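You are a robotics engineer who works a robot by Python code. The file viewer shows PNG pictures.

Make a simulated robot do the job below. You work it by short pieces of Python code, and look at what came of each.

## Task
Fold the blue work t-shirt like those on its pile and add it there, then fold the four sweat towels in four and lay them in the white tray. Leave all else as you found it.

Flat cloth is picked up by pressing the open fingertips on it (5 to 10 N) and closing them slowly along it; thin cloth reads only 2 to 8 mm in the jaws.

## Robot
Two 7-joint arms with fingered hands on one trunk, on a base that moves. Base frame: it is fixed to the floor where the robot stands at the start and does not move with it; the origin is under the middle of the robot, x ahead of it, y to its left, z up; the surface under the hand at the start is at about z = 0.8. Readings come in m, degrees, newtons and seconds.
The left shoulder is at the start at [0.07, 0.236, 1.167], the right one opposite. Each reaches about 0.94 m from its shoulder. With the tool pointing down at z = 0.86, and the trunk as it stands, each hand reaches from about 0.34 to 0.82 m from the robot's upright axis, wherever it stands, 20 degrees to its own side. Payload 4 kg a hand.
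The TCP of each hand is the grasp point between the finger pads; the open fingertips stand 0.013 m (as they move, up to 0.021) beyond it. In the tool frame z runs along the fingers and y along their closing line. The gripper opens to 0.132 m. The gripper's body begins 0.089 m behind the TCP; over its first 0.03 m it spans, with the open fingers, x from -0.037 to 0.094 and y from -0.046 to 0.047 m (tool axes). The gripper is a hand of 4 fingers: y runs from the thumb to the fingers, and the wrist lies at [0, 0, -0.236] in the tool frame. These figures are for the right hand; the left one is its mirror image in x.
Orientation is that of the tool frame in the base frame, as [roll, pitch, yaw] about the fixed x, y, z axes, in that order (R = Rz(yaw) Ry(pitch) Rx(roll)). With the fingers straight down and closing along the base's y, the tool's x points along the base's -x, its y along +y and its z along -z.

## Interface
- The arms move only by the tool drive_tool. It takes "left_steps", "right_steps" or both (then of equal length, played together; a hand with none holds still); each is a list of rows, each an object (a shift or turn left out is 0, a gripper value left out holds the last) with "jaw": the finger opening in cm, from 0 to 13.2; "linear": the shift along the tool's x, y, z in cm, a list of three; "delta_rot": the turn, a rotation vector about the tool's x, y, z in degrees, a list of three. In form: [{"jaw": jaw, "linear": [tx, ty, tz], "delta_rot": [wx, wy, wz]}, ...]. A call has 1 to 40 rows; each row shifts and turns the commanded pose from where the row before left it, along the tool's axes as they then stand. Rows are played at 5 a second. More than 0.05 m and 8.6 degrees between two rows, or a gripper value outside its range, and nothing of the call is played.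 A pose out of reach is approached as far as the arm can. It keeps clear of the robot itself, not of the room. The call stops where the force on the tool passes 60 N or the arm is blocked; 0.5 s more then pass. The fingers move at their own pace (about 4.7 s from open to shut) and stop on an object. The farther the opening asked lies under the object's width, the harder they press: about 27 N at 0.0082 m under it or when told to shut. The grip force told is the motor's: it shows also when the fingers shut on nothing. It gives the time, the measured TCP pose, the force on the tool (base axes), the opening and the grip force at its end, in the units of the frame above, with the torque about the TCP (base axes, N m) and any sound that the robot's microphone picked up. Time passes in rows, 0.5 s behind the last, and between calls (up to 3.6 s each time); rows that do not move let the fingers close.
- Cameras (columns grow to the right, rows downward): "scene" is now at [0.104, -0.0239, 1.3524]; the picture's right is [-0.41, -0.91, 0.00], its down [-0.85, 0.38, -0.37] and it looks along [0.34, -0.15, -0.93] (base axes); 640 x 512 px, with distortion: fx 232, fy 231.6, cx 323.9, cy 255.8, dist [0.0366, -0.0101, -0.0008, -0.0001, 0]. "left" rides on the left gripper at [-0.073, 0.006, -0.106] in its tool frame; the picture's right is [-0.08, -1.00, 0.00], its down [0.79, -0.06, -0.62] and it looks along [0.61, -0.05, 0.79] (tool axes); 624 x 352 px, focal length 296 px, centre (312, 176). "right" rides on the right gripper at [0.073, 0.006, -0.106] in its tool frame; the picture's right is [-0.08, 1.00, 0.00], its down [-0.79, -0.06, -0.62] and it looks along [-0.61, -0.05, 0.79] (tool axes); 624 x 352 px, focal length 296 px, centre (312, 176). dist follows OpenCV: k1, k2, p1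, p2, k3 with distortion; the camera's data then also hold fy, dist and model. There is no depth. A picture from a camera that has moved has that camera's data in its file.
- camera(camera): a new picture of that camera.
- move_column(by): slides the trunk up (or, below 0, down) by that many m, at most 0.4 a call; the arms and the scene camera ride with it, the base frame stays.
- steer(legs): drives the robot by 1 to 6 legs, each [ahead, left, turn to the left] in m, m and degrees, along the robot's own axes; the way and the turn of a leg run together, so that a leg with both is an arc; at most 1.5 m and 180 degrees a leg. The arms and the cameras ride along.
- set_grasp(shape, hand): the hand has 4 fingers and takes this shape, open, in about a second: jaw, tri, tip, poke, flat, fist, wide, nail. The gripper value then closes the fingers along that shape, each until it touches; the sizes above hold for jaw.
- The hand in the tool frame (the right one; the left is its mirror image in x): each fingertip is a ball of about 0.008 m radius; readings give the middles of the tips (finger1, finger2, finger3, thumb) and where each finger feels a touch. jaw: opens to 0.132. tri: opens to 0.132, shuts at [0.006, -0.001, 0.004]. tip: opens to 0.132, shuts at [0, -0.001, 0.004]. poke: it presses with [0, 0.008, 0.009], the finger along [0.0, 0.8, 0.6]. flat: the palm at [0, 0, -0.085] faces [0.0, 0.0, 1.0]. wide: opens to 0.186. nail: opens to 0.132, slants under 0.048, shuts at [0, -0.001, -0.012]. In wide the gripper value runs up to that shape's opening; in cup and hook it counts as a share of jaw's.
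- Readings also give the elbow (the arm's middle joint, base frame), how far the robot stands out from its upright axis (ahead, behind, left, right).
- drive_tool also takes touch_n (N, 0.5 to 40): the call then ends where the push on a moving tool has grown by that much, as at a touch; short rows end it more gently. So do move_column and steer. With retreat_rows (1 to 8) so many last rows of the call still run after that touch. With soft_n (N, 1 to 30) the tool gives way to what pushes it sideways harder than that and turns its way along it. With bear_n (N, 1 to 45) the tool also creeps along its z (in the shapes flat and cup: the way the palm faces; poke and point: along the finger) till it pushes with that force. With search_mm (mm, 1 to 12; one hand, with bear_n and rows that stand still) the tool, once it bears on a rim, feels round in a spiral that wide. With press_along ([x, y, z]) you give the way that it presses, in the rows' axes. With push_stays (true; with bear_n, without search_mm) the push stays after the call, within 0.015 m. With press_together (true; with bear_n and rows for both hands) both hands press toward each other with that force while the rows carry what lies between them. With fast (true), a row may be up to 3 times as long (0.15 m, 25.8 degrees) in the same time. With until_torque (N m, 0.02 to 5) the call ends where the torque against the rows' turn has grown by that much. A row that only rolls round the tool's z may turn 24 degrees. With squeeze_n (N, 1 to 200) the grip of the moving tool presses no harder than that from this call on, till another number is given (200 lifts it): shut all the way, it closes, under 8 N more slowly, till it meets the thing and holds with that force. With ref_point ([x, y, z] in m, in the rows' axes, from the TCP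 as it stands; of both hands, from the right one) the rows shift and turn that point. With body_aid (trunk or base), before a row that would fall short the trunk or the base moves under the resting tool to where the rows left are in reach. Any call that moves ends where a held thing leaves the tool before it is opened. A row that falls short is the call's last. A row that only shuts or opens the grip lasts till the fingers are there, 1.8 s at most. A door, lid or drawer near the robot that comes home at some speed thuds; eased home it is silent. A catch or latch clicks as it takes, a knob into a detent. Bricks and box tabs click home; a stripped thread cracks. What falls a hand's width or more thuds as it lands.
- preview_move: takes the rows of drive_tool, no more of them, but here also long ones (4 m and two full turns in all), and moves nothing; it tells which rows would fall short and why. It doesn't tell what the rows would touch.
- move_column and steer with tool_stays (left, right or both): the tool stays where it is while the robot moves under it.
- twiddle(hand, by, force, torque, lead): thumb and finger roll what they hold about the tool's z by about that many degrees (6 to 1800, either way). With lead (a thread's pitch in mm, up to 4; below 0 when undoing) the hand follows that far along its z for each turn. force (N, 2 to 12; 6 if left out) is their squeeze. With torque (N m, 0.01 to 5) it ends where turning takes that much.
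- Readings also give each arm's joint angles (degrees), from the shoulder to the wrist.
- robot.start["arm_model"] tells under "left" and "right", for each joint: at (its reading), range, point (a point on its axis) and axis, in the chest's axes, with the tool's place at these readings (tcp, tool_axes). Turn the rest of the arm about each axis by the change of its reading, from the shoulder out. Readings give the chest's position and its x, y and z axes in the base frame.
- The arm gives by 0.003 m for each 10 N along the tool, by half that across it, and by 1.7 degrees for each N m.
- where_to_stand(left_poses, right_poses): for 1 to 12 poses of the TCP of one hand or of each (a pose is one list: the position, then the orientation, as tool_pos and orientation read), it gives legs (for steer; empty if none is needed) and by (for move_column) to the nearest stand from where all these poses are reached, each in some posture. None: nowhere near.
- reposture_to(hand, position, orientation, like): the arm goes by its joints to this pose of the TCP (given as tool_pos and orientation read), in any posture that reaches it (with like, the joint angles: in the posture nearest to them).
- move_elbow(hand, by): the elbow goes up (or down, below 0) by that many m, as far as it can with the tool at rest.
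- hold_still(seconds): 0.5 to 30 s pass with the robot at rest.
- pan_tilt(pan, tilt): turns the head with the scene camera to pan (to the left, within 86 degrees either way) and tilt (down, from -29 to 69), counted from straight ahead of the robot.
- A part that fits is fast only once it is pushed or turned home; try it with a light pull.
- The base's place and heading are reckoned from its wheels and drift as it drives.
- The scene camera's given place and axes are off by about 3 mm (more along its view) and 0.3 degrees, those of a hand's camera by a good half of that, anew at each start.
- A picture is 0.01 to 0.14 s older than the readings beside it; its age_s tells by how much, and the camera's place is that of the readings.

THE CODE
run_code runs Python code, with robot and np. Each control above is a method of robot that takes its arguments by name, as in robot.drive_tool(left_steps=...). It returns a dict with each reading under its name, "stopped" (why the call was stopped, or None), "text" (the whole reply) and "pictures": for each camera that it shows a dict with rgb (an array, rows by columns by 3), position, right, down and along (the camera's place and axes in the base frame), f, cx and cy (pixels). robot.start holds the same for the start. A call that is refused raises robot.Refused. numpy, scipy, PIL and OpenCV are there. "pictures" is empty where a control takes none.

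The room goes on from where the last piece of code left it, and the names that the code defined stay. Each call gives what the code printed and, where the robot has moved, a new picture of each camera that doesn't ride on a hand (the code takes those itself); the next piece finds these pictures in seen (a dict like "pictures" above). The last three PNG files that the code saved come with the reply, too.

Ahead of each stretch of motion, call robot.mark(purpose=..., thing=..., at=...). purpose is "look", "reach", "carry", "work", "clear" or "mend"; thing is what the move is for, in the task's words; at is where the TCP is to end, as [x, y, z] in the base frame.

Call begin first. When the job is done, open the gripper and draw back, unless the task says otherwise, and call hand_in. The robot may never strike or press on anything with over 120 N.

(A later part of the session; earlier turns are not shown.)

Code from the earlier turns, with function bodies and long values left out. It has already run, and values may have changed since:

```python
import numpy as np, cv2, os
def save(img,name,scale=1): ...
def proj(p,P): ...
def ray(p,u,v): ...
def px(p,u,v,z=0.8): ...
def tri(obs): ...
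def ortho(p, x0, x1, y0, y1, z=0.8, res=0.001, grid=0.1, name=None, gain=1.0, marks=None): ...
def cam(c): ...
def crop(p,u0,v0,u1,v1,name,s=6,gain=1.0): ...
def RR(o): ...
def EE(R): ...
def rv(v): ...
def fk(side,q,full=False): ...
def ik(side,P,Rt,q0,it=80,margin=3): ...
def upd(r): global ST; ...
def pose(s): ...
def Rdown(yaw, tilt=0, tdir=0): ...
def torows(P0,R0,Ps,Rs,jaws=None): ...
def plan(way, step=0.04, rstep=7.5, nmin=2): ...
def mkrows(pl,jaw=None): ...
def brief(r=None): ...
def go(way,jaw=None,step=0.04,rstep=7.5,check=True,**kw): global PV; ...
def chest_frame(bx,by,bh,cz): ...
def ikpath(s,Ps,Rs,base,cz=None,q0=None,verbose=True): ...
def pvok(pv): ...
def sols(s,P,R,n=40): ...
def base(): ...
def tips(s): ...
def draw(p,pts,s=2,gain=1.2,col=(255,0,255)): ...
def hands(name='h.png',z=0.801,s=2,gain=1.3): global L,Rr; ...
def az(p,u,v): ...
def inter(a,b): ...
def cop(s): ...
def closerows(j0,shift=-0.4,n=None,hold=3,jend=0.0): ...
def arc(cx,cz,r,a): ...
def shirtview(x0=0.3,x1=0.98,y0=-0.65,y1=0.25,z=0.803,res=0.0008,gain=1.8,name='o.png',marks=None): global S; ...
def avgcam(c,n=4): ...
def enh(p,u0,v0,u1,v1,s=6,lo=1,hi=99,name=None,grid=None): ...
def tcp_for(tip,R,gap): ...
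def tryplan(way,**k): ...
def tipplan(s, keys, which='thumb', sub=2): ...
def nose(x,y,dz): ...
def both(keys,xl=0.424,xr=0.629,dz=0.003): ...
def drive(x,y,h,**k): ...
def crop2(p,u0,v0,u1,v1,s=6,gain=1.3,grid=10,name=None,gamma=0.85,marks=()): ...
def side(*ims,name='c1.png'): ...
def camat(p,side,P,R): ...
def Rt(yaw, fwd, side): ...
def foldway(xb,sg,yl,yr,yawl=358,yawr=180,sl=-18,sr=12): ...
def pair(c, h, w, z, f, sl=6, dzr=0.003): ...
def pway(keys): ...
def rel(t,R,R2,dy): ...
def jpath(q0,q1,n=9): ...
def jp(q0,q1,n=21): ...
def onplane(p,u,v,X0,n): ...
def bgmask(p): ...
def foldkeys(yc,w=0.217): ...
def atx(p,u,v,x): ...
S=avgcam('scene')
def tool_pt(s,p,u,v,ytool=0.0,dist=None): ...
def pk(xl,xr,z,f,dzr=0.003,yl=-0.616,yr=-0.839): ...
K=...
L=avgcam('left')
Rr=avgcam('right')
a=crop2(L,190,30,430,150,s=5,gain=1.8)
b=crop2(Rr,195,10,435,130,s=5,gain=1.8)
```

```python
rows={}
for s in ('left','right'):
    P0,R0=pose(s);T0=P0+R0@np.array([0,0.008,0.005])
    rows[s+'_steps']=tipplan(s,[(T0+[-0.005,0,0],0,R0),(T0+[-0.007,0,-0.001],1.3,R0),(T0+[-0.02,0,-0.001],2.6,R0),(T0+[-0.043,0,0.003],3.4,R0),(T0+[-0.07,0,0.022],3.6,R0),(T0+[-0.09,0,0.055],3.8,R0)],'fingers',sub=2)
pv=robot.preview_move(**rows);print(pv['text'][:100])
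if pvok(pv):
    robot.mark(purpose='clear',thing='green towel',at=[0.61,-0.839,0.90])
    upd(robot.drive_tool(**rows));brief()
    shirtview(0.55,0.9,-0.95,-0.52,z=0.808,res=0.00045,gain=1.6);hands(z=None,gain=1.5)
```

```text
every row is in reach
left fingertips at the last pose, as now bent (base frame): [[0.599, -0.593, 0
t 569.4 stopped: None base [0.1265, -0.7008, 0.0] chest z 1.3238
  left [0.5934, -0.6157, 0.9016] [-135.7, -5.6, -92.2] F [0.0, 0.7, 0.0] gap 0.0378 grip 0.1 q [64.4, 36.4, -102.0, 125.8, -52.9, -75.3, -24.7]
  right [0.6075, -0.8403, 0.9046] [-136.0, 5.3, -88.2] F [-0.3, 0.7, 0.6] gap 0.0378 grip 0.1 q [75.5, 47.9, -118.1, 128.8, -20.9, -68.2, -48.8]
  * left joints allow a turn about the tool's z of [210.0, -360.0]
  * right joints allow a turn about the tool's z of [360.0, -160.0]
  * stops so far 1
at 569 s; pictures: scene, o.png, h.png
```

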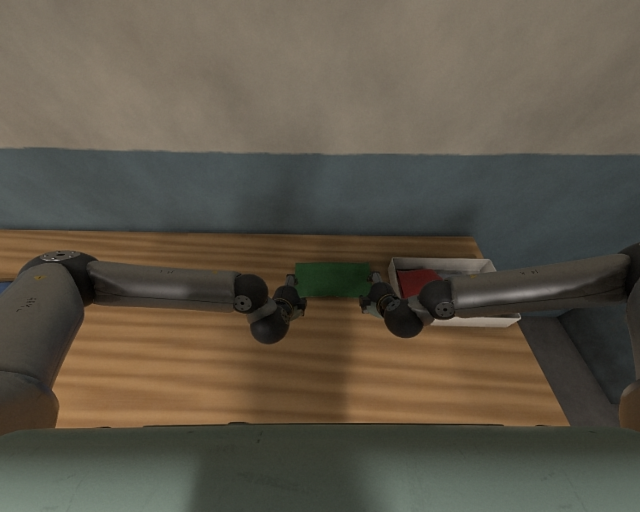

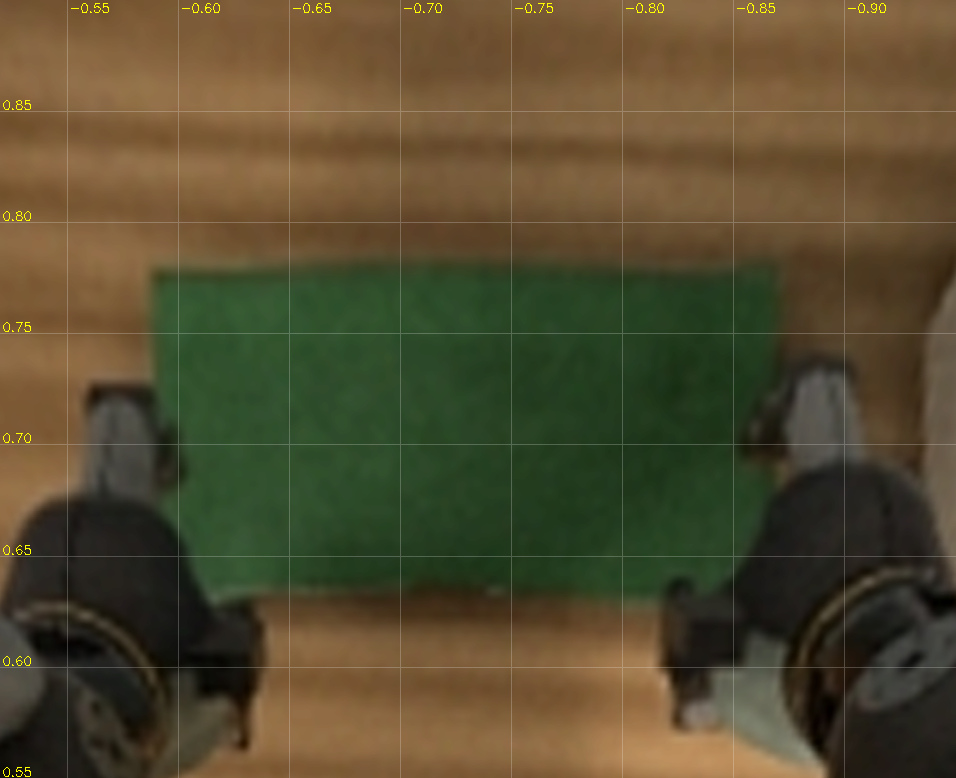

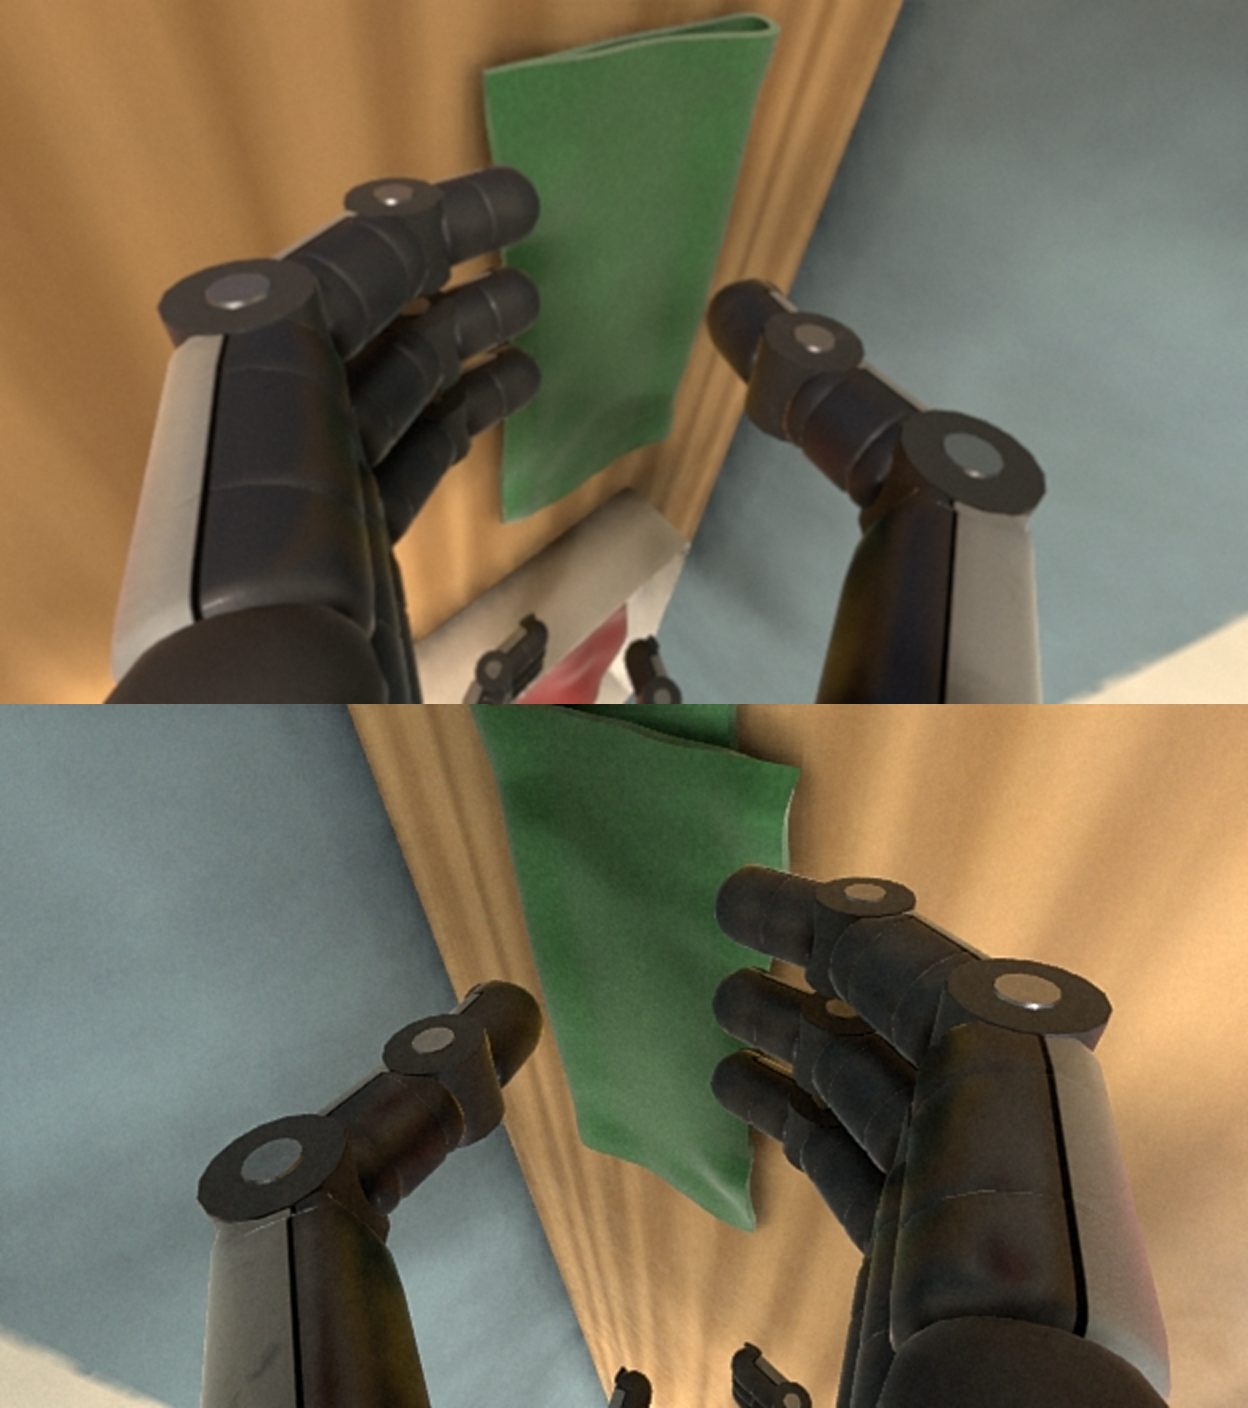

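```python
L=avgcam('left');Rr=avgcam('right');S=avgcam('scene')
a=ortho(L,0.58,0.83,-0.92,-0.55,z=0.806,res=0.0004,gain=1.9,grid=0.02)
b=ortho(Rr,0.58,0.83,-0.92,-0.55,z=0.809,res=0.0004,gain=1.9,grid=0.02)
save(np.vstack([a,b]),'o.png')
a=crop2(L,220,0,400,80,s=6,gain=1.9);b=crop2(Rr,230,0,410,80,s=6,gain=2.0);save(np.vstack([a,b]),'h.png')
```

```text
at 569 s; pictures: o.png, h.png
```

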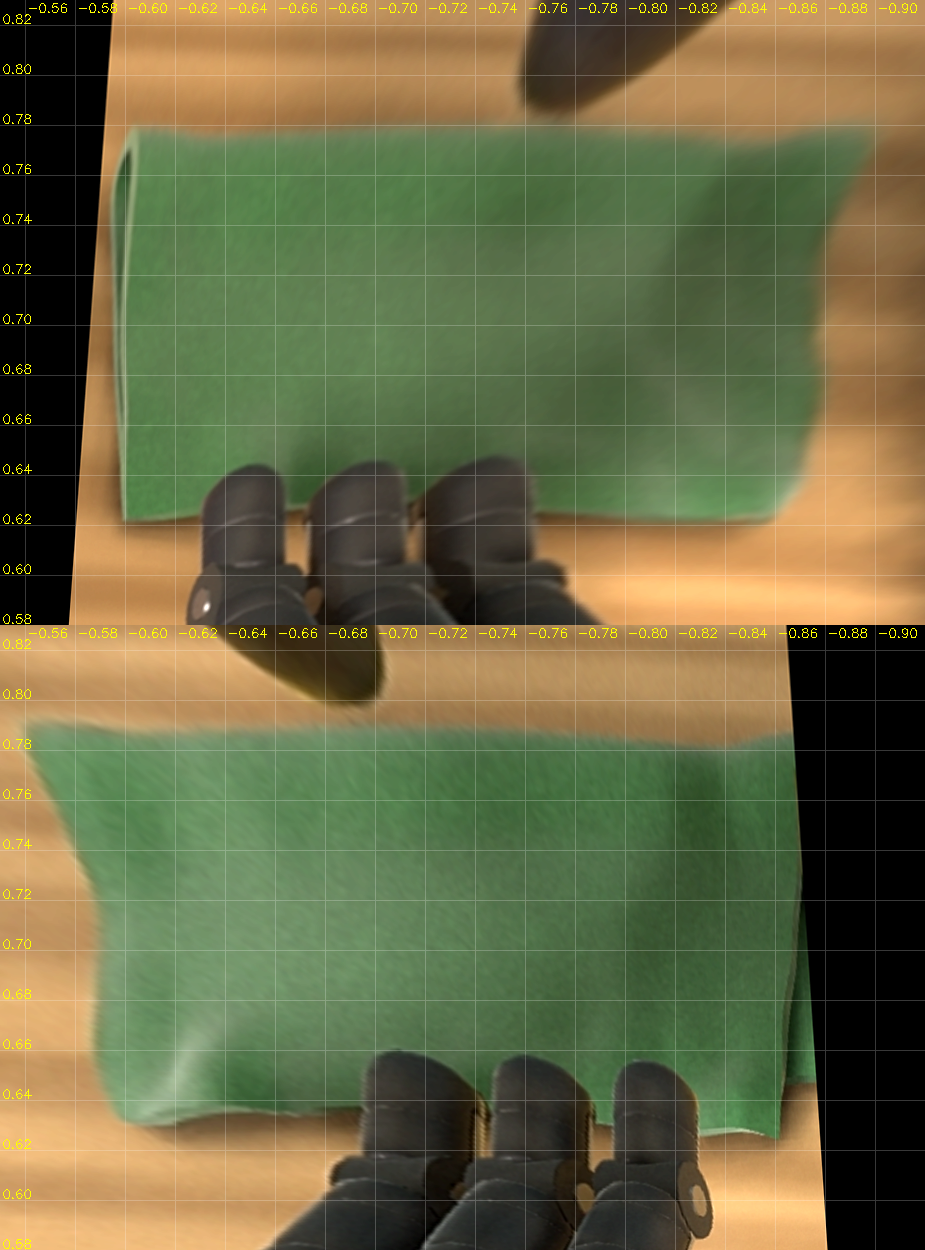

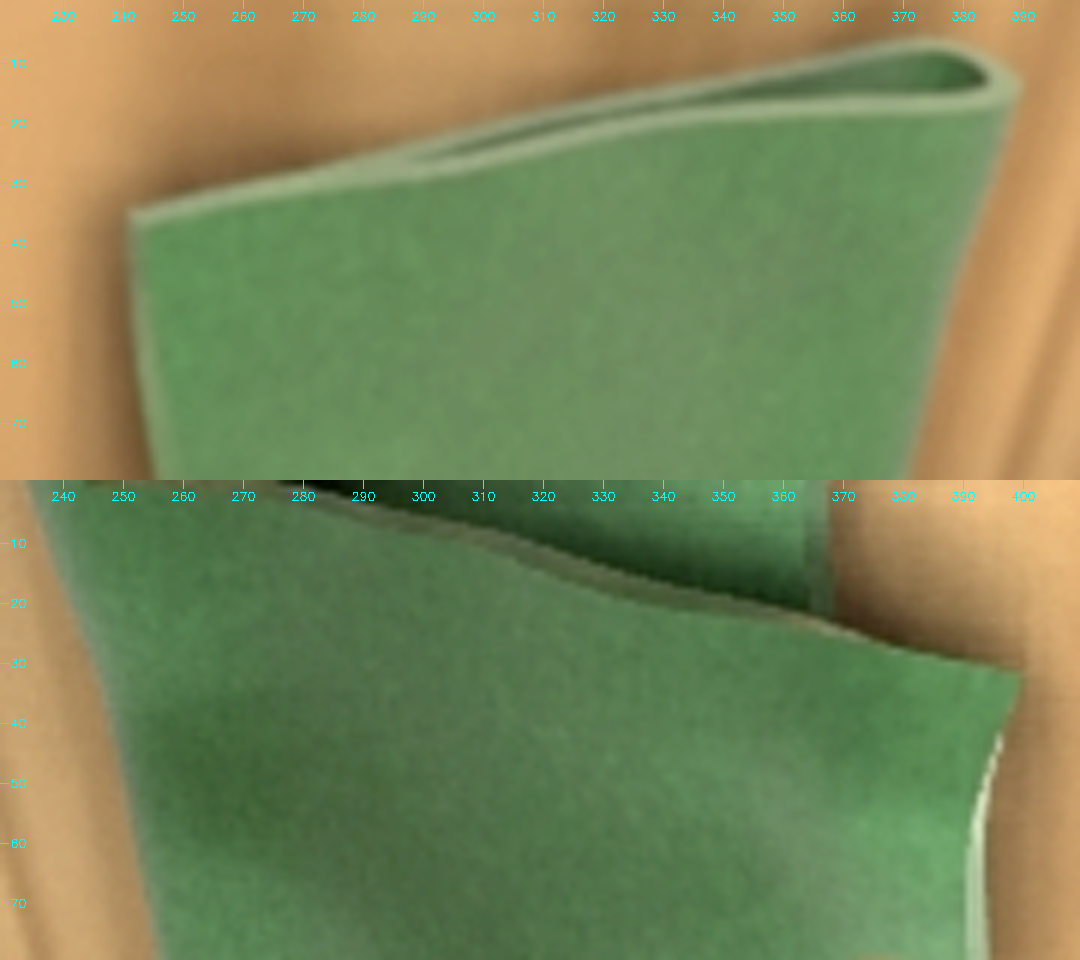

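```python
tk=[(-1.20,1.02,0),(-1.32,0.985,5),(-1.325,0.945,10),(-1.265,0.925,18),(-1.205,0.90,28),(-1.165,0.88,35),(-1.145,0.87,38)]
for yaw,mid in ((270,225),(90,135)):
  for by in (-0.7008,-0.80):
    print('yaw',yaw,'base',by)
    Ps=[(0.68,-0.79,0.92),(0.755,-0.735,0.83),(0.71,-0.735,0.827),(0.70,-0.75,0.98)];Rs=[Rt(mid,20,0)]+[Rdown(yaw)]*3
    q,w=ikpath('right',Ps,Rs,base(),verbose=False);print(np.round(q),w)
    Ps=[(0.67,-0.9,1.02),(0.65,-1.05,1.02)]+[(0.648,y,z) for y,z,t in tk];Rs=[Rdown(yaw)]*2+[Rdown(yaw,t,270) for y,z,t in tk]
    _=ikpath('right',Ps,Rs,(0.1265,by,0),q0=q)
```

```text
yaw 270 base -0.7008
[  93.   13. -101.   77.  -81.    5. -115.] 0.0001459026238932754
right [ 0.67 -0.9   1.02] [ 101.   36. -104.   97.  -81.    8. -119.] 0.0
right [ 0.65 -1.05  1.02] [ 106.   55. -111.   99.  -81.    8. -137.] 0.0001
right [ 0.648 -1.2    1.02 ] [ 111.   64. -119.   84.  -81.   10. -162.] 0.0001
right [ 0.648 -1.32   0.985] [ 117.   60. -144.   71.  -66.   16. -169.] 0.0129
right [ 0.648 -1.325  0.945] [ 111.   58. -144.   70.  -61.   12. -169.] 0.0
right [ 0.648 -1.265  0.925] [ 109.   55. -142.   82.  -63.   -1. -154.] 0.0
right [ 0.648 -1.205  0.9  ] [ 103.   44. -141.   88.  -68.  -10. -136.] 0.0
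right [ 0.648 -1.165  0.88 ] [  97.   34. -140.   87.  -72.  -13. -125.] 0.0
right [ 0.648 -1.145  0.87 ] [  94.   29. -140.   85.  -75.  -13. -121.] 0.0
yaw 270 base -0.8
[  93.   13. -101.   77.  -81.    5. -115.] 0.0001459026238932754
right [ 0.67 -0.9   1.02] [ 100.   23. -102.   93.  -81.    9. -110.] 0.0
right [ 0.65 -1.05  1.02] [ 102.   45. -106.  103.  -81.    7. -122.] 0.0001
right [ 0.648 -1.2    1.02 ] [ 108.   59. -113.   96.  -81.    8. -145.] 0.0
right [ 0.648 -1.32   0.985] [ 106.   64. -119.   83.  -78.    4. -162.] 0.0
right [ 0.648 -1.325  0.945] [ 101.   61. -121.   83.  -74.   -1. -158.] 0.0
right [ 0.648 -1.265  0.925] [  98.   53. -121.   91.  -76.  -10. -142.] 0.0
right [ 0.648 -1.205  0.9  ] [  94.   39. -124.   91.  -81.  -14. -126.] 0.0001
right [ 0.648 -1.165  0.88 ] [  93.   25. -132.   87.  -81.  -11. -115.] 0.0
right [ 0.648 -1.145  0.87 ] [  92.   18. -135.   84.  -81.   -9. -111.] 0.0
yaw 90 base -0.7008
[  93.   13. -100.   77.  -81.    5.   65.] 0.00019390168531609542
right [ 0.67 -0.9   1.02] [ 101.   36. -104.   97.  -81.    8.   61.] 0.0
right [ 0.65 -1.05  1.02] [ 106.   55. -111.   99.  -81.    8.   43.] 0.0001
right [ 0.648 -1.2    1.02 ] [ 111.   64. -119.   84.  -81.   10.   18.] 0.0001
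right [ 0.648 -1.32   0.985] [ 106.   63. -124.   65.  -75.   10.    1.] 0.0
right [ 0.648 -1.325  0.945] [ 102.   62. -126.   67.  -70.    5.    5.] 0.0
right [ 0.648 -1.265  0.925] [ 100.   59. -125.   80.  -71.   -7.   22.] 0.0
right [ 0.648 -1.205  0.9  ] [  95.   49. -126.   86.  -75.  -17.   39.] 0.0
right [ 0.648 -1.165  0.88 ] [  90.   39. -127.   85.  -80.  -20.   51.] 0.0
right [ 0.648 -1.145  0.87 ] [  89.   33. -130.   83.  -81.  -19.   56.] 0.0
yaw 90 base -0.8
[  93.   13. -100.   77.  -81.    5.   65.] 0.00019390168531609542
right [ 0.67 -0.9   1.02] [ 100.   23. -102.   93.  -81.    9.   70.] 0.0
right [ 0.65 -1.05  1.02] [ 102.   45. -106.  103.  -81.    7.   58.] 0.0001
right [ 0.648 -1.2    1.02 ] [ 108.   59. -113.   96.  -81.    8.   35.] 0.0
right [ 0.648 -1.32   0.985] [ 106.   64. -119.   83.  -78.    4.   18.] 0.0
right [ 0.648 -1.325  0.945] [ 101.   61. -121.   83.  -74.   -1.   22.] 0.0
right [ 0.648 -1.265  0.925] [  98.   53. -121.   91.  -76.  -10.   38.] 0.0
right [ 0.648 -1.205  0.9  ] [  94.   39. -124.   91.  -81.  -14.   54.] 0.0001
right [ 0.648 -1.165  0.88 ] [  93.   25. -132.   87.  -81.  -11.   65.] 0.0
right [ 0.648 -1.145  0.87 ] [  92.   18. -135.   84.  -81.   -9.   69.] 0.0
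at 569 s; pictures: none, as the robot has not moved
```

```python
wl=[((0.555,-0.56,0.955),Rt(180,30,-10)),((0.52,-0.46,1.0),Rt(180,20,-12))]
wr=[((0.675,-0.79,0.915),Rt(225,20,2)),((0.757,-0.737,0.86),Rdown(270))]
pl=plan({'left':wl,'right':wr},step=0.03,rstep=7.5);n=len(pl['left'][0]);print(n)
robot.mark(purpose='reach',thing='green towel',at=[0.762,-0.737,0.824])
go({'left':wl,'right':wr},step=0.03,rstep=7.5,jaw={'right':np.minimum(np.linspace(4.2,12.5,n),11.0)});brief()
shirtview(0.55,0.9,-0.95,-0.52,z=0.808,res=0.00045,gain=1.6);hands(z=0.8175,gain=1.5);print(tips('right'))
```

```text
15
t 574.1 stopped: None base [0.1264, -0.7008, 0.0] chest z 1.3234
  left [0.5209, -0.4588, 0.9998] [-159.7, -11.5, -92.1] F [-0.3, 0.6, 0.0] gap 0.038 grip 0.2 q [41.1, 69.3, -41.7, 144.1, -83.9, -21.8, -26.3]
  right [0.7572, -0.7363, 0.8615] [179.9, -0.2, 0.0] F [-0.1, -0.3, -0.1] gap 0.1084 grip 0.0 q [84.5, -2.5, -117.4, 45.1, -66.2, 14.4, -127.9]
  * left joints allow a turn about the tool's z of [0.0, 0.0]
  * right joints allow a turn about the tool's z of [360.0, -70.0]
  * stops so far 1
[[ 0.78011414 -0.79810724  0.85748783]
 [ 0.75652092 -0.79801055  0.85550529]
 [ 0.7348221  -0.79801108  0.85512954]
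 [ 0.7570147  -0.67300725  0.85728885]]
at 574 s; pictures: scene, o.png, h.png
```

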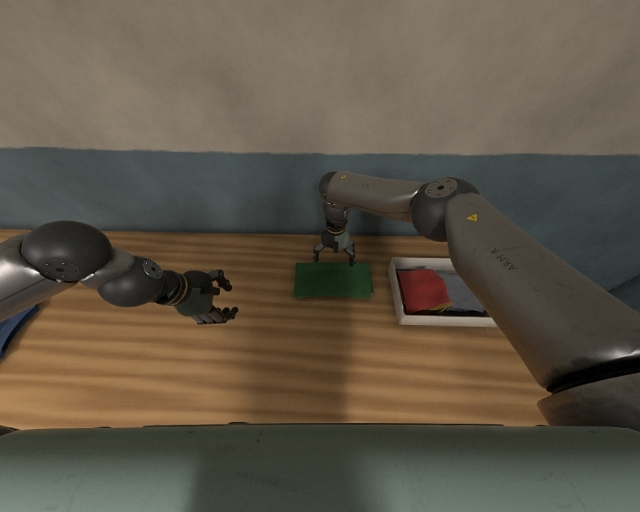

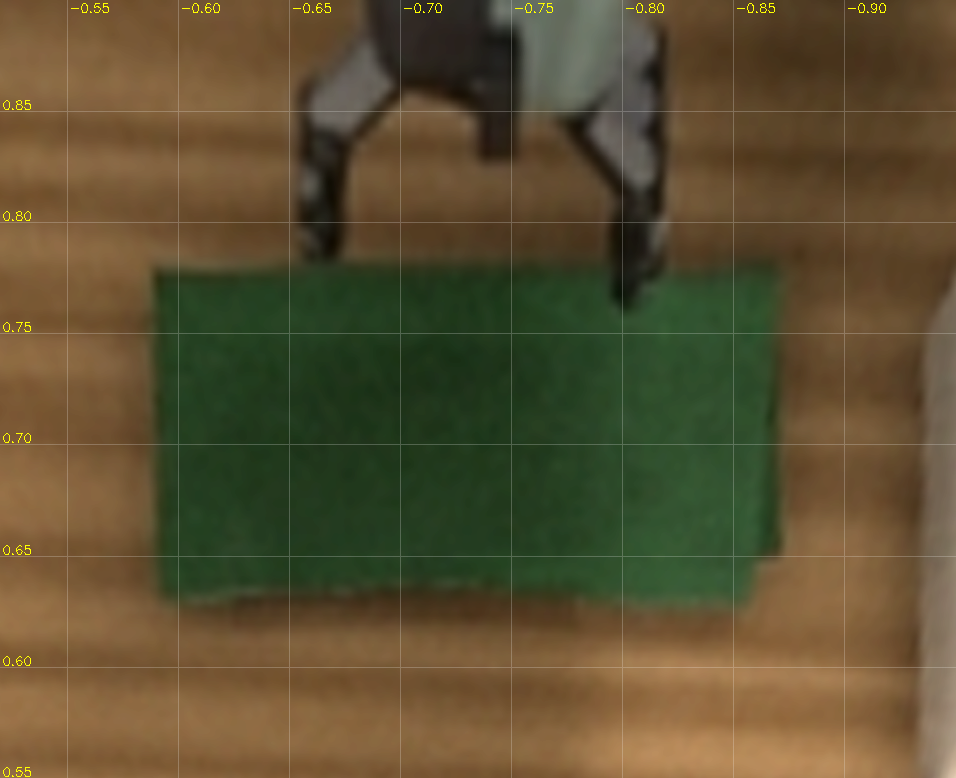

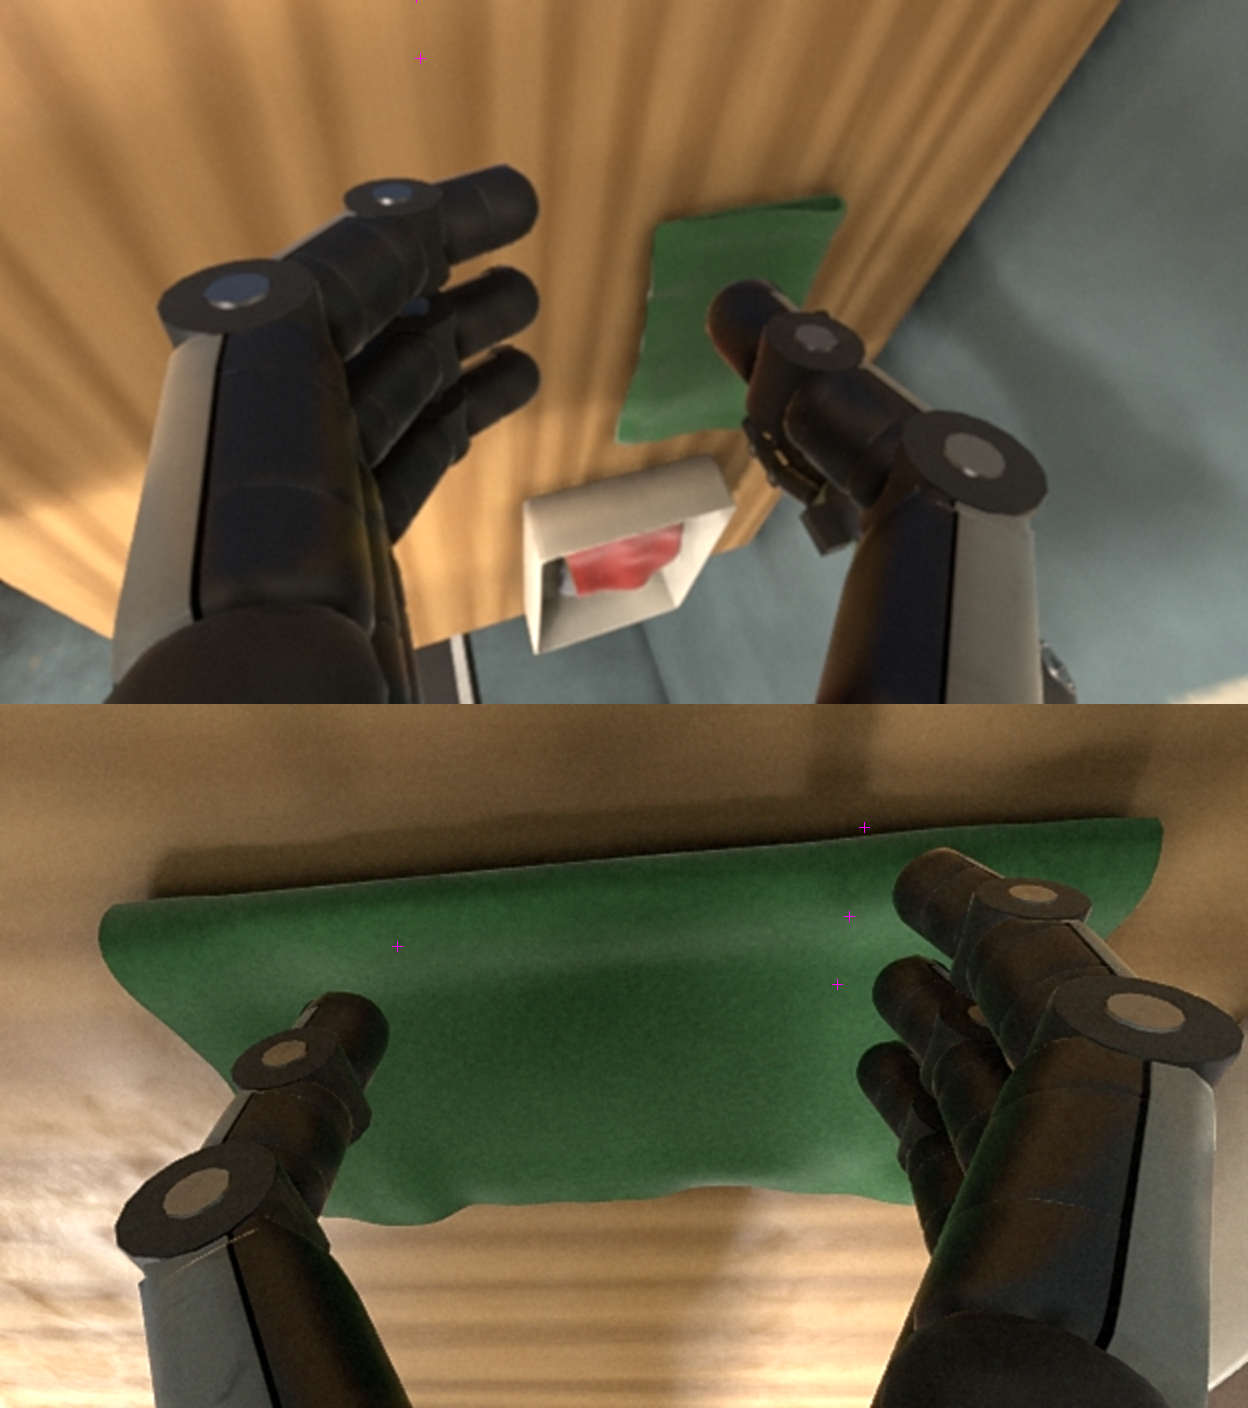

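```python
R=Rdown(270)
Ps=[np.array(p) for p in [(0.757,-0.737,0.845),(0.757,-0.737,0.832),(0.757,-0.737,0.826),(0.758,-0.737,0.824),(0.763,-0.738,0.824),(0.768,-0.739,0.824),(0.773,-0.740,0.824),(0.778,-0.741,0.824)]]
rows=torows(*pose('right'),Ps,[R]*len(Ps),None)
pv=robot.preview_move(right_steps=rows);print(pv['text'][:200])
if pvok(pv):
    robot.mark(purpose='mend',thing='green towel upper layer',at=[0.778,-0.741,0.824])
    upd(robot.drive_tool(right_steps=rows,touch_n=5));brief()
    shirtview(0.55,0.9,-0.95,-0.52,z=0.808,res=0.00045,gain=1.6);hands(z=None,gain=1.5);print(tips('right'))
```

```text
every row is in reach
right fingertips at the last pose, as now bent (base frame): [[0.801, -0.803, 0.819], [0.778, -0.803, 0.817], [0.755, -0.803, 0.817], [0.778, -0.677, 0.82]]
t 576.9 stopped: None base [0.1264, -0.7008, 0.0] chest z 1.3234
  left [0.5209, -0.4586, 0.9997] [-159.7, -11.5, -92.1] F [-0.3, 0.6, -0.1] gap 0.038 grip 0.1 q [41.1, 69.3, -41.7, 144.1, -84.0, -21.8, -26.3]
  right [0.7784, -0.7405, 0.8242] [-179.7, 0.0, 0.0] F [-0.7, 0.0, 0.6] gap 0.11 grip 0.1 q [77.8, -12.6, -130.2, 22.2, -61.4, 28.4, -133.4]
  * right joints allow a turn about the tool's z of [310.0, -60.0]
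  * stops so far 1
[[ 0.8013     -0.80227716  0.81967648]
 [ 0.7784     -0.80417033  0.81836654]
 [ 0.7559     -0.80317244  0.81877177]
 [ 0.7778     -0.67477891  0.82034406]]
at 577 s; pictures: scene, o.png, h.png
```

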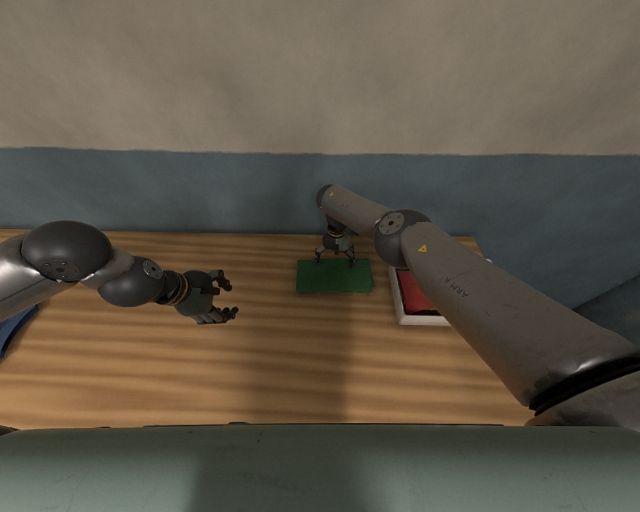

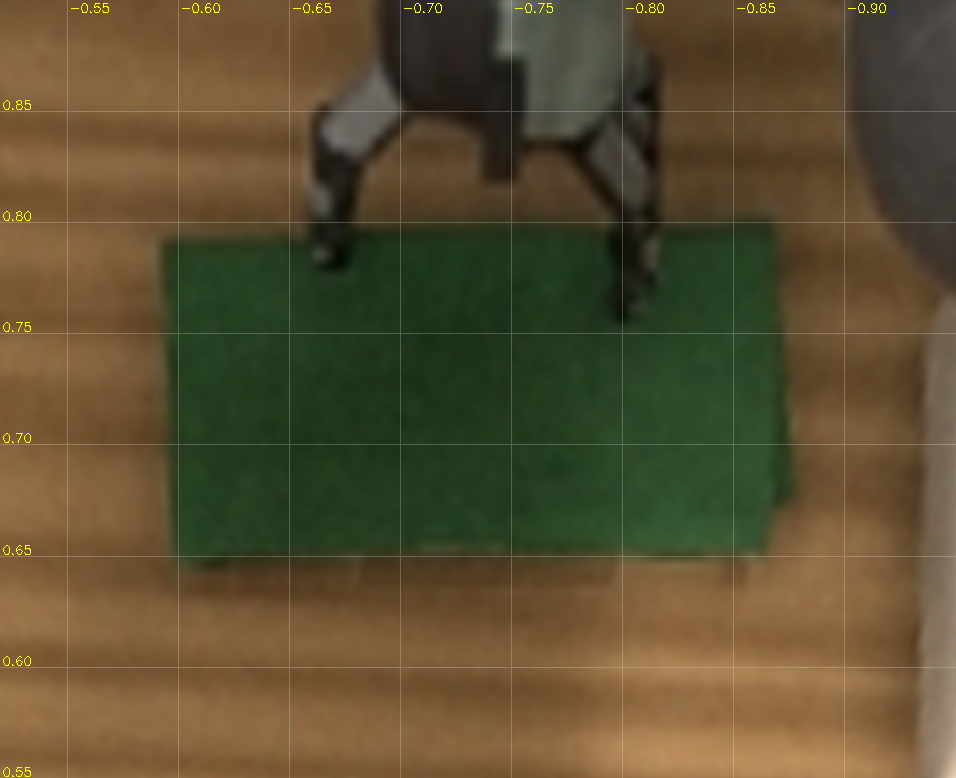

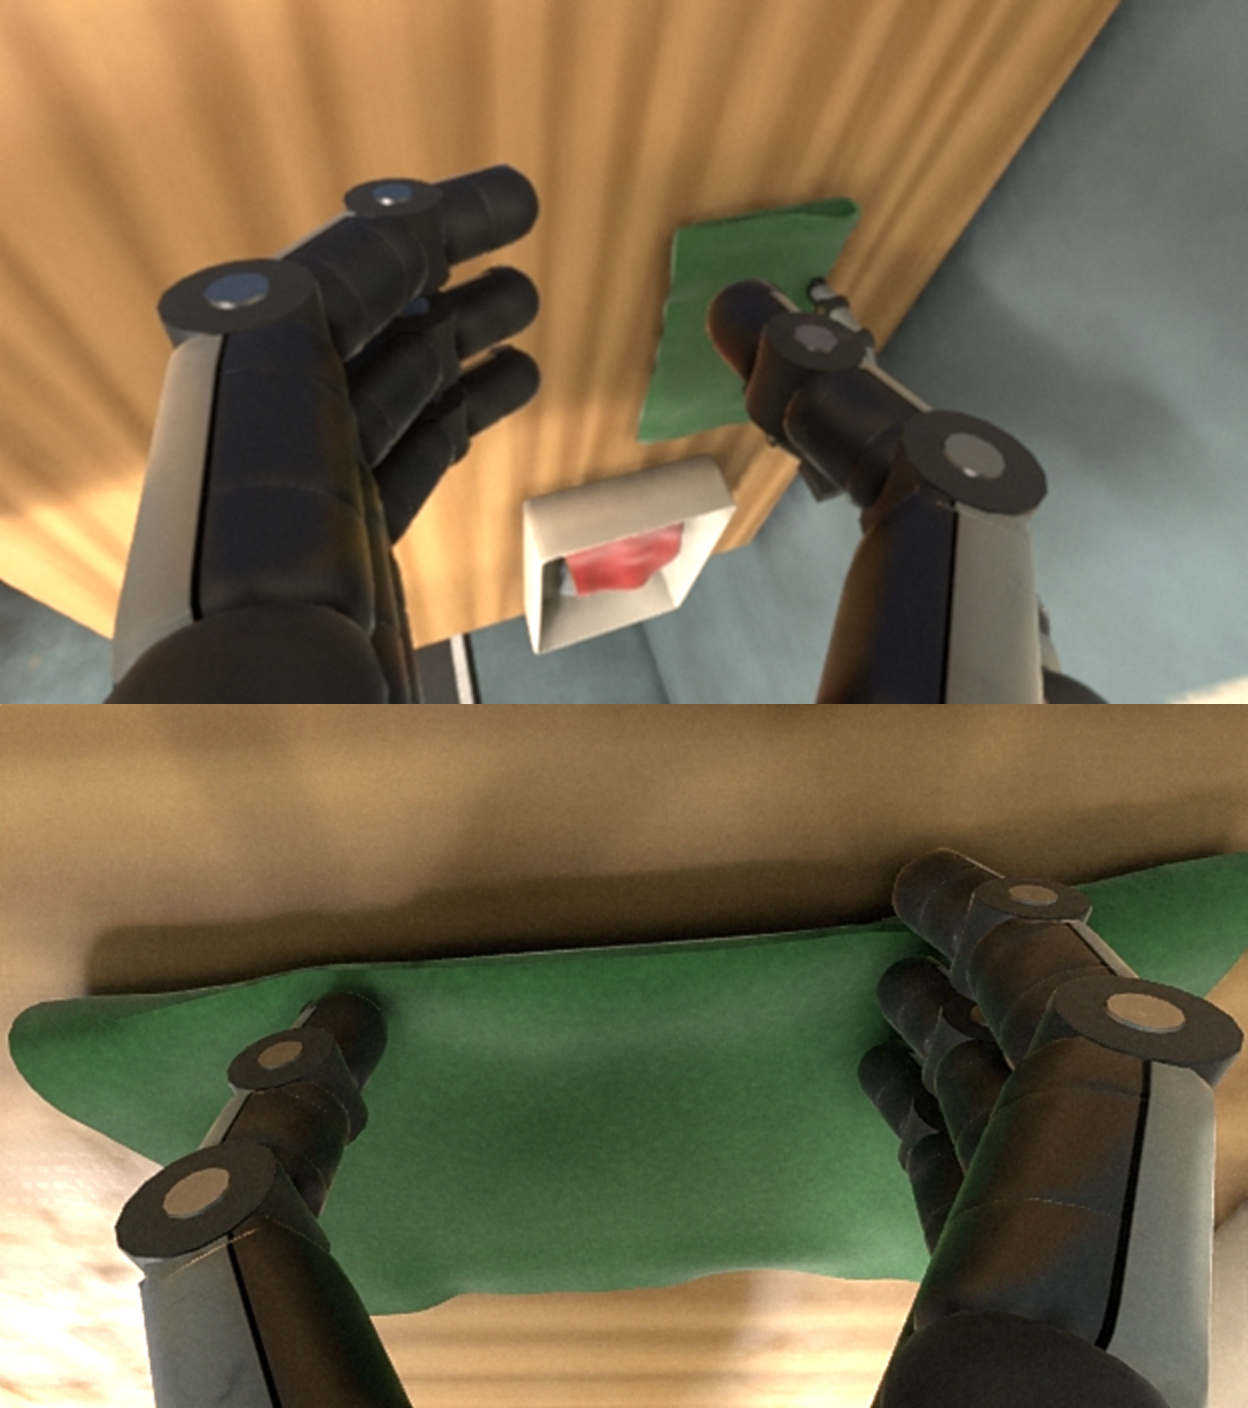

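```python
R=Rdown(272)
Ps=[np.array(p) for p in [(0.778,-0.7405,0.834),(0.775,-0.740,0.843),(0.769,-0.7395,0.849),(0.761,-0.7385,0.852),(0.753,-0.738,0.853),(0.745,-0.737,0.853),(0.738,-0.7365,0.851),(0.733,-0.736,0.848),(0.730,-0.7355,0.844),(0.728,-0.7355,0.839),(0.728,-0.7355,0.835),(0.728,-0.7355,0.831),(0.728,-0.7355,0.827)]]
J=[11.0]+list(np.linspace(10.4,5.2,10))+[5.2]*2
rows=torows(*pose('right'),Ps,[R]*len(Ps),J)
pv=robot.preview_move(right_steps=rows);print(pv['text'][:60])
if pvok(pv):
    robot.mark(purpose='reach',thing='green towel',at=[0.728,-0.7355,0.823])
    upd(robot.drive_tool(right_steps=rows));brief()
    shirtview(0.55,0.9,-0.95,-0.52,z=0.808,res=0.00045,gain=1.6);hands(z=None,gain=1.5);print(tips('right'))
```

```text
every row is in reach
right fingertips at the last pose, as 
t 579.9 stopped: None base [0.1265, -0.7008, 0.0] chest z 1.3225
  left [0.521, -0.4589, 0.9998] [-159.7, -11.5, -92.1] F [-0.2, 0.8, -0.2] gap 0.038 grip 0.2 q [41.2, 69.3, -41.6, 144.2, -84.1, -21.6, -26.2]
  right [0.727, -0.735, 0.8265] [179.8, 0.0, 1.9] F [-0.1, -0.1, 0.6] gap 0.051 grip 0.1 q [80.5, 1.0, -113.1, 51.7, -65.8, 6.3, -127.9]
  * right joints allow a turn about the tool's z of [360.0, -70.0]
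  * stops so far 1
[[ 0.75149842 -0.76772334  0.82151697]
 [ 0.72802795 -0.76900325  0.82121872]
 [ 0.70492403 -0.76926802  0.82161697]
 [ 0.72665614 -0.70050556  0.8226796 ]]
at 580 s; pictures: scene, o.png, h.png
```

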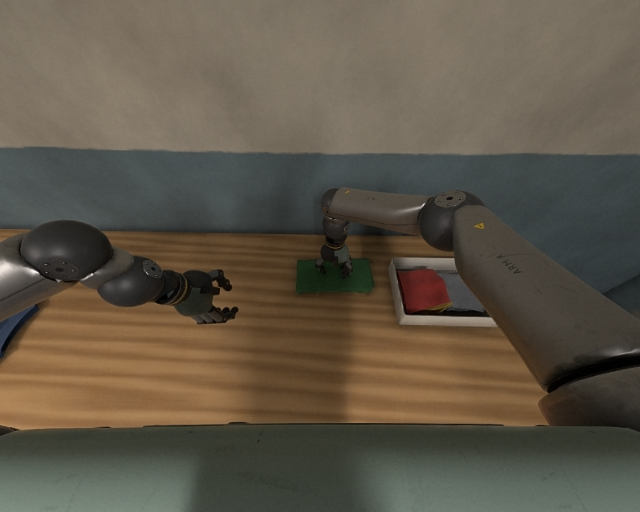

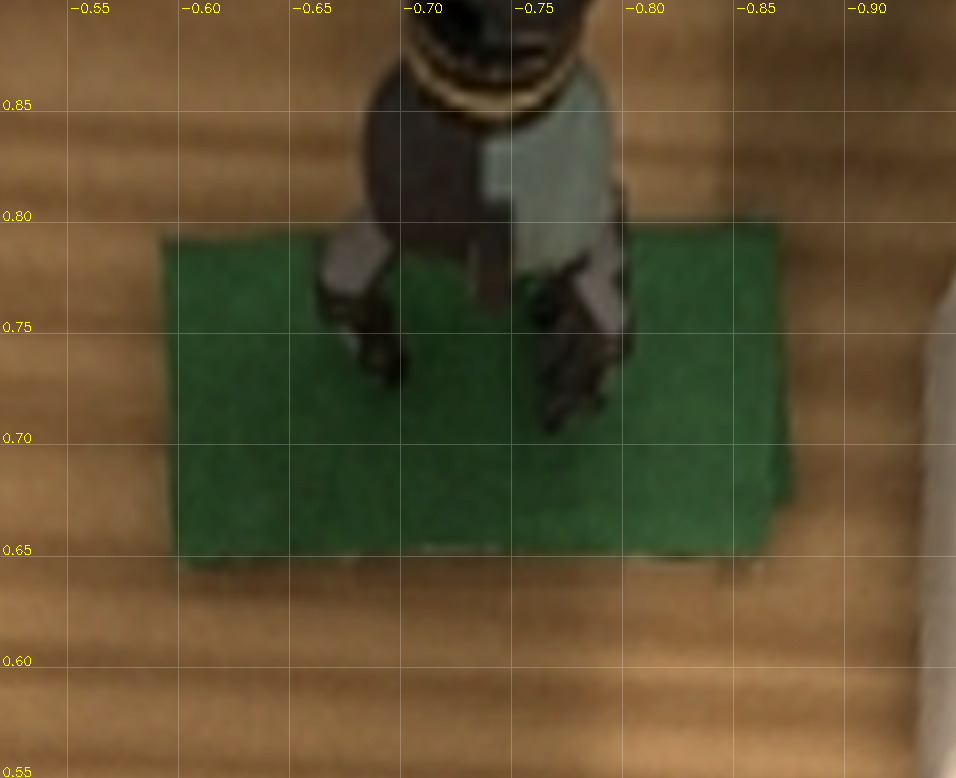

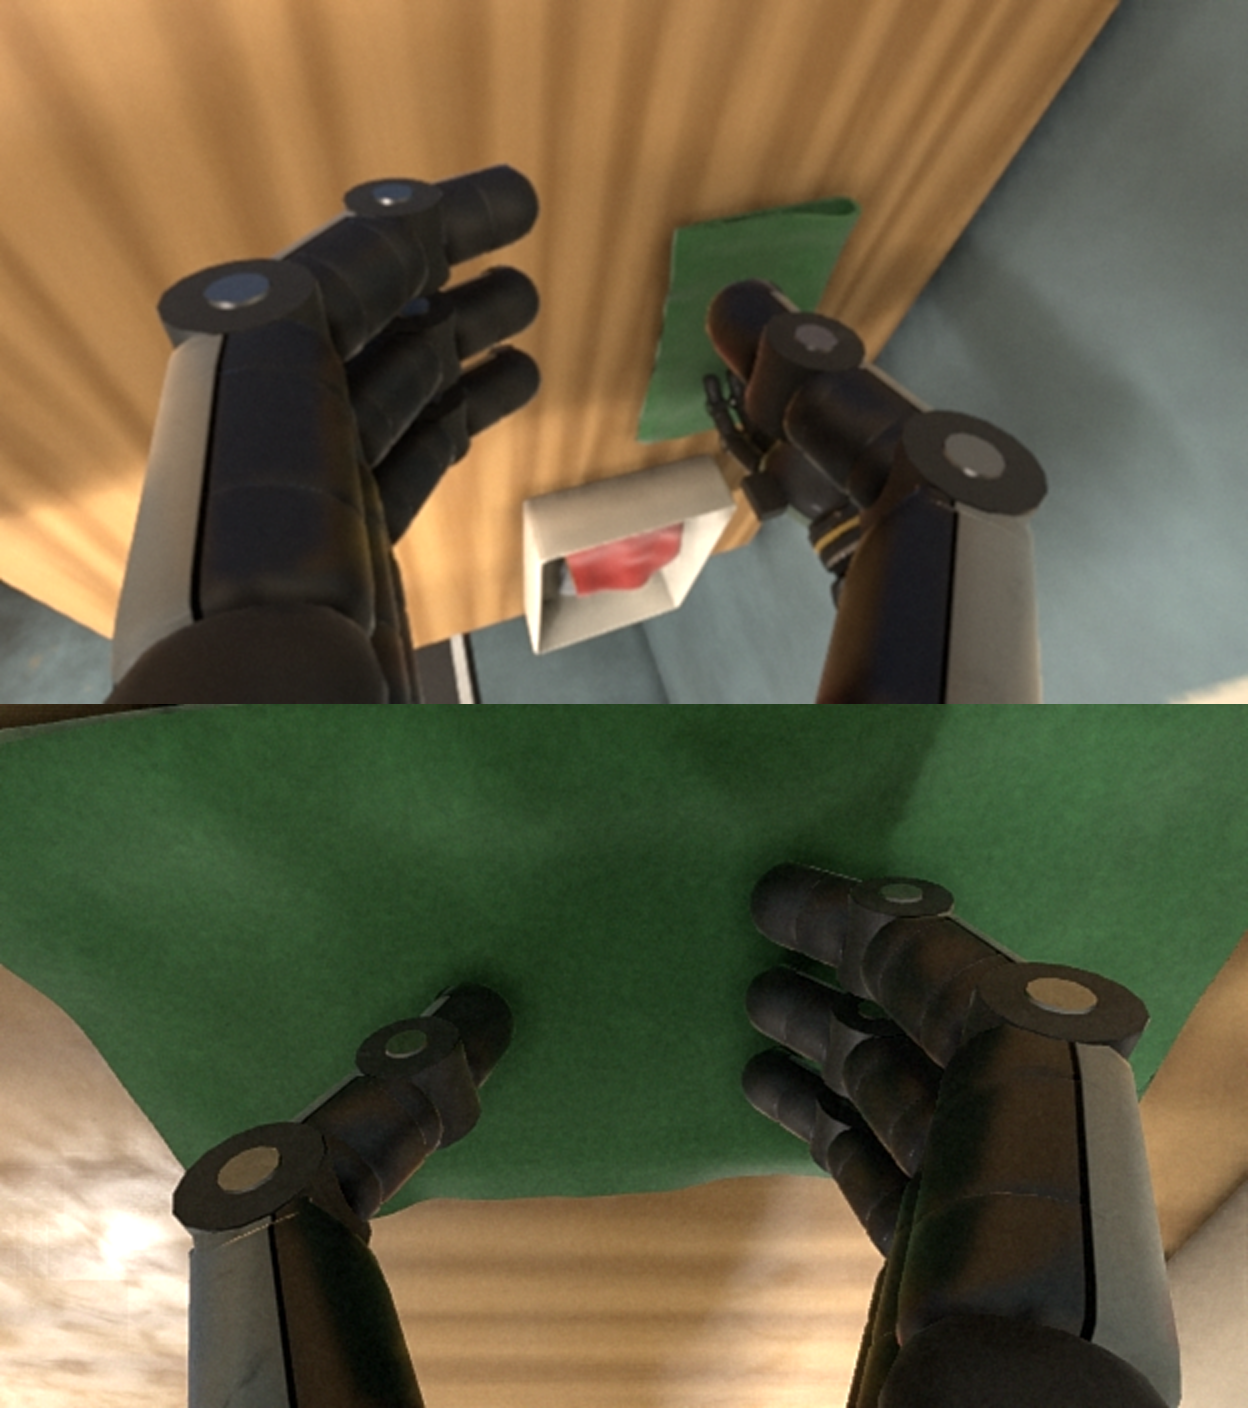

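```python
robot.mark(purpose='work',thing='green towel',at=[0.728,-0.7355,0.821])
r=upd(robot.drive_tool(right_steps=[{}]*5+closerows(5.2,0),bear_n=7,squeeze_n=10));brief()
shirtview(0.55,0.9,-0.95,-0.52,z=0.808,res=0.00045,gain=1.6);hands(z=None,gain=1.7);print(tips('right'))
```

```text
t 584.7 stopped: None base [0.1265, -0.7008, 0.0] chest z 1.3225
  left [0.5207, -0.459, 1.0] [-159.7, -11.5, -92.1] F [-0.2, 1.0, -0.2] gap 0.038 grip 0.1 q [41.2, 69.3, -41.6, 144.1, -84.1, -21.6, -26.2]
  right [0.7284, -0.7377, 0.8197] [179.7, -0.2, 2.2] F [-0.1, -2.5, 7.5] gap 0.012 grip 10.0 q [79.8, 0.6, -113.8, 50.5, -65.1, 6.3, -128.7]
  * left_mean force [-0.28, 0.86, -0.15]
  * right_mean force [-0.36, -1.65, 5.7]
  * right joints allow a turn about the tool's z of [360.0, -70.0]
  * stops so far 1
[[ 0.7522333  -0.74821153  0.81624144]
 [ 0.72846676 -0.75203294  0.81497322]
 [ 0.70660784 -0.75096815  0.81548717]
 [ 0.72793217 -0.72792241  0.81744838]]
at 585 s; pictures: scene, o.png, h.png
```

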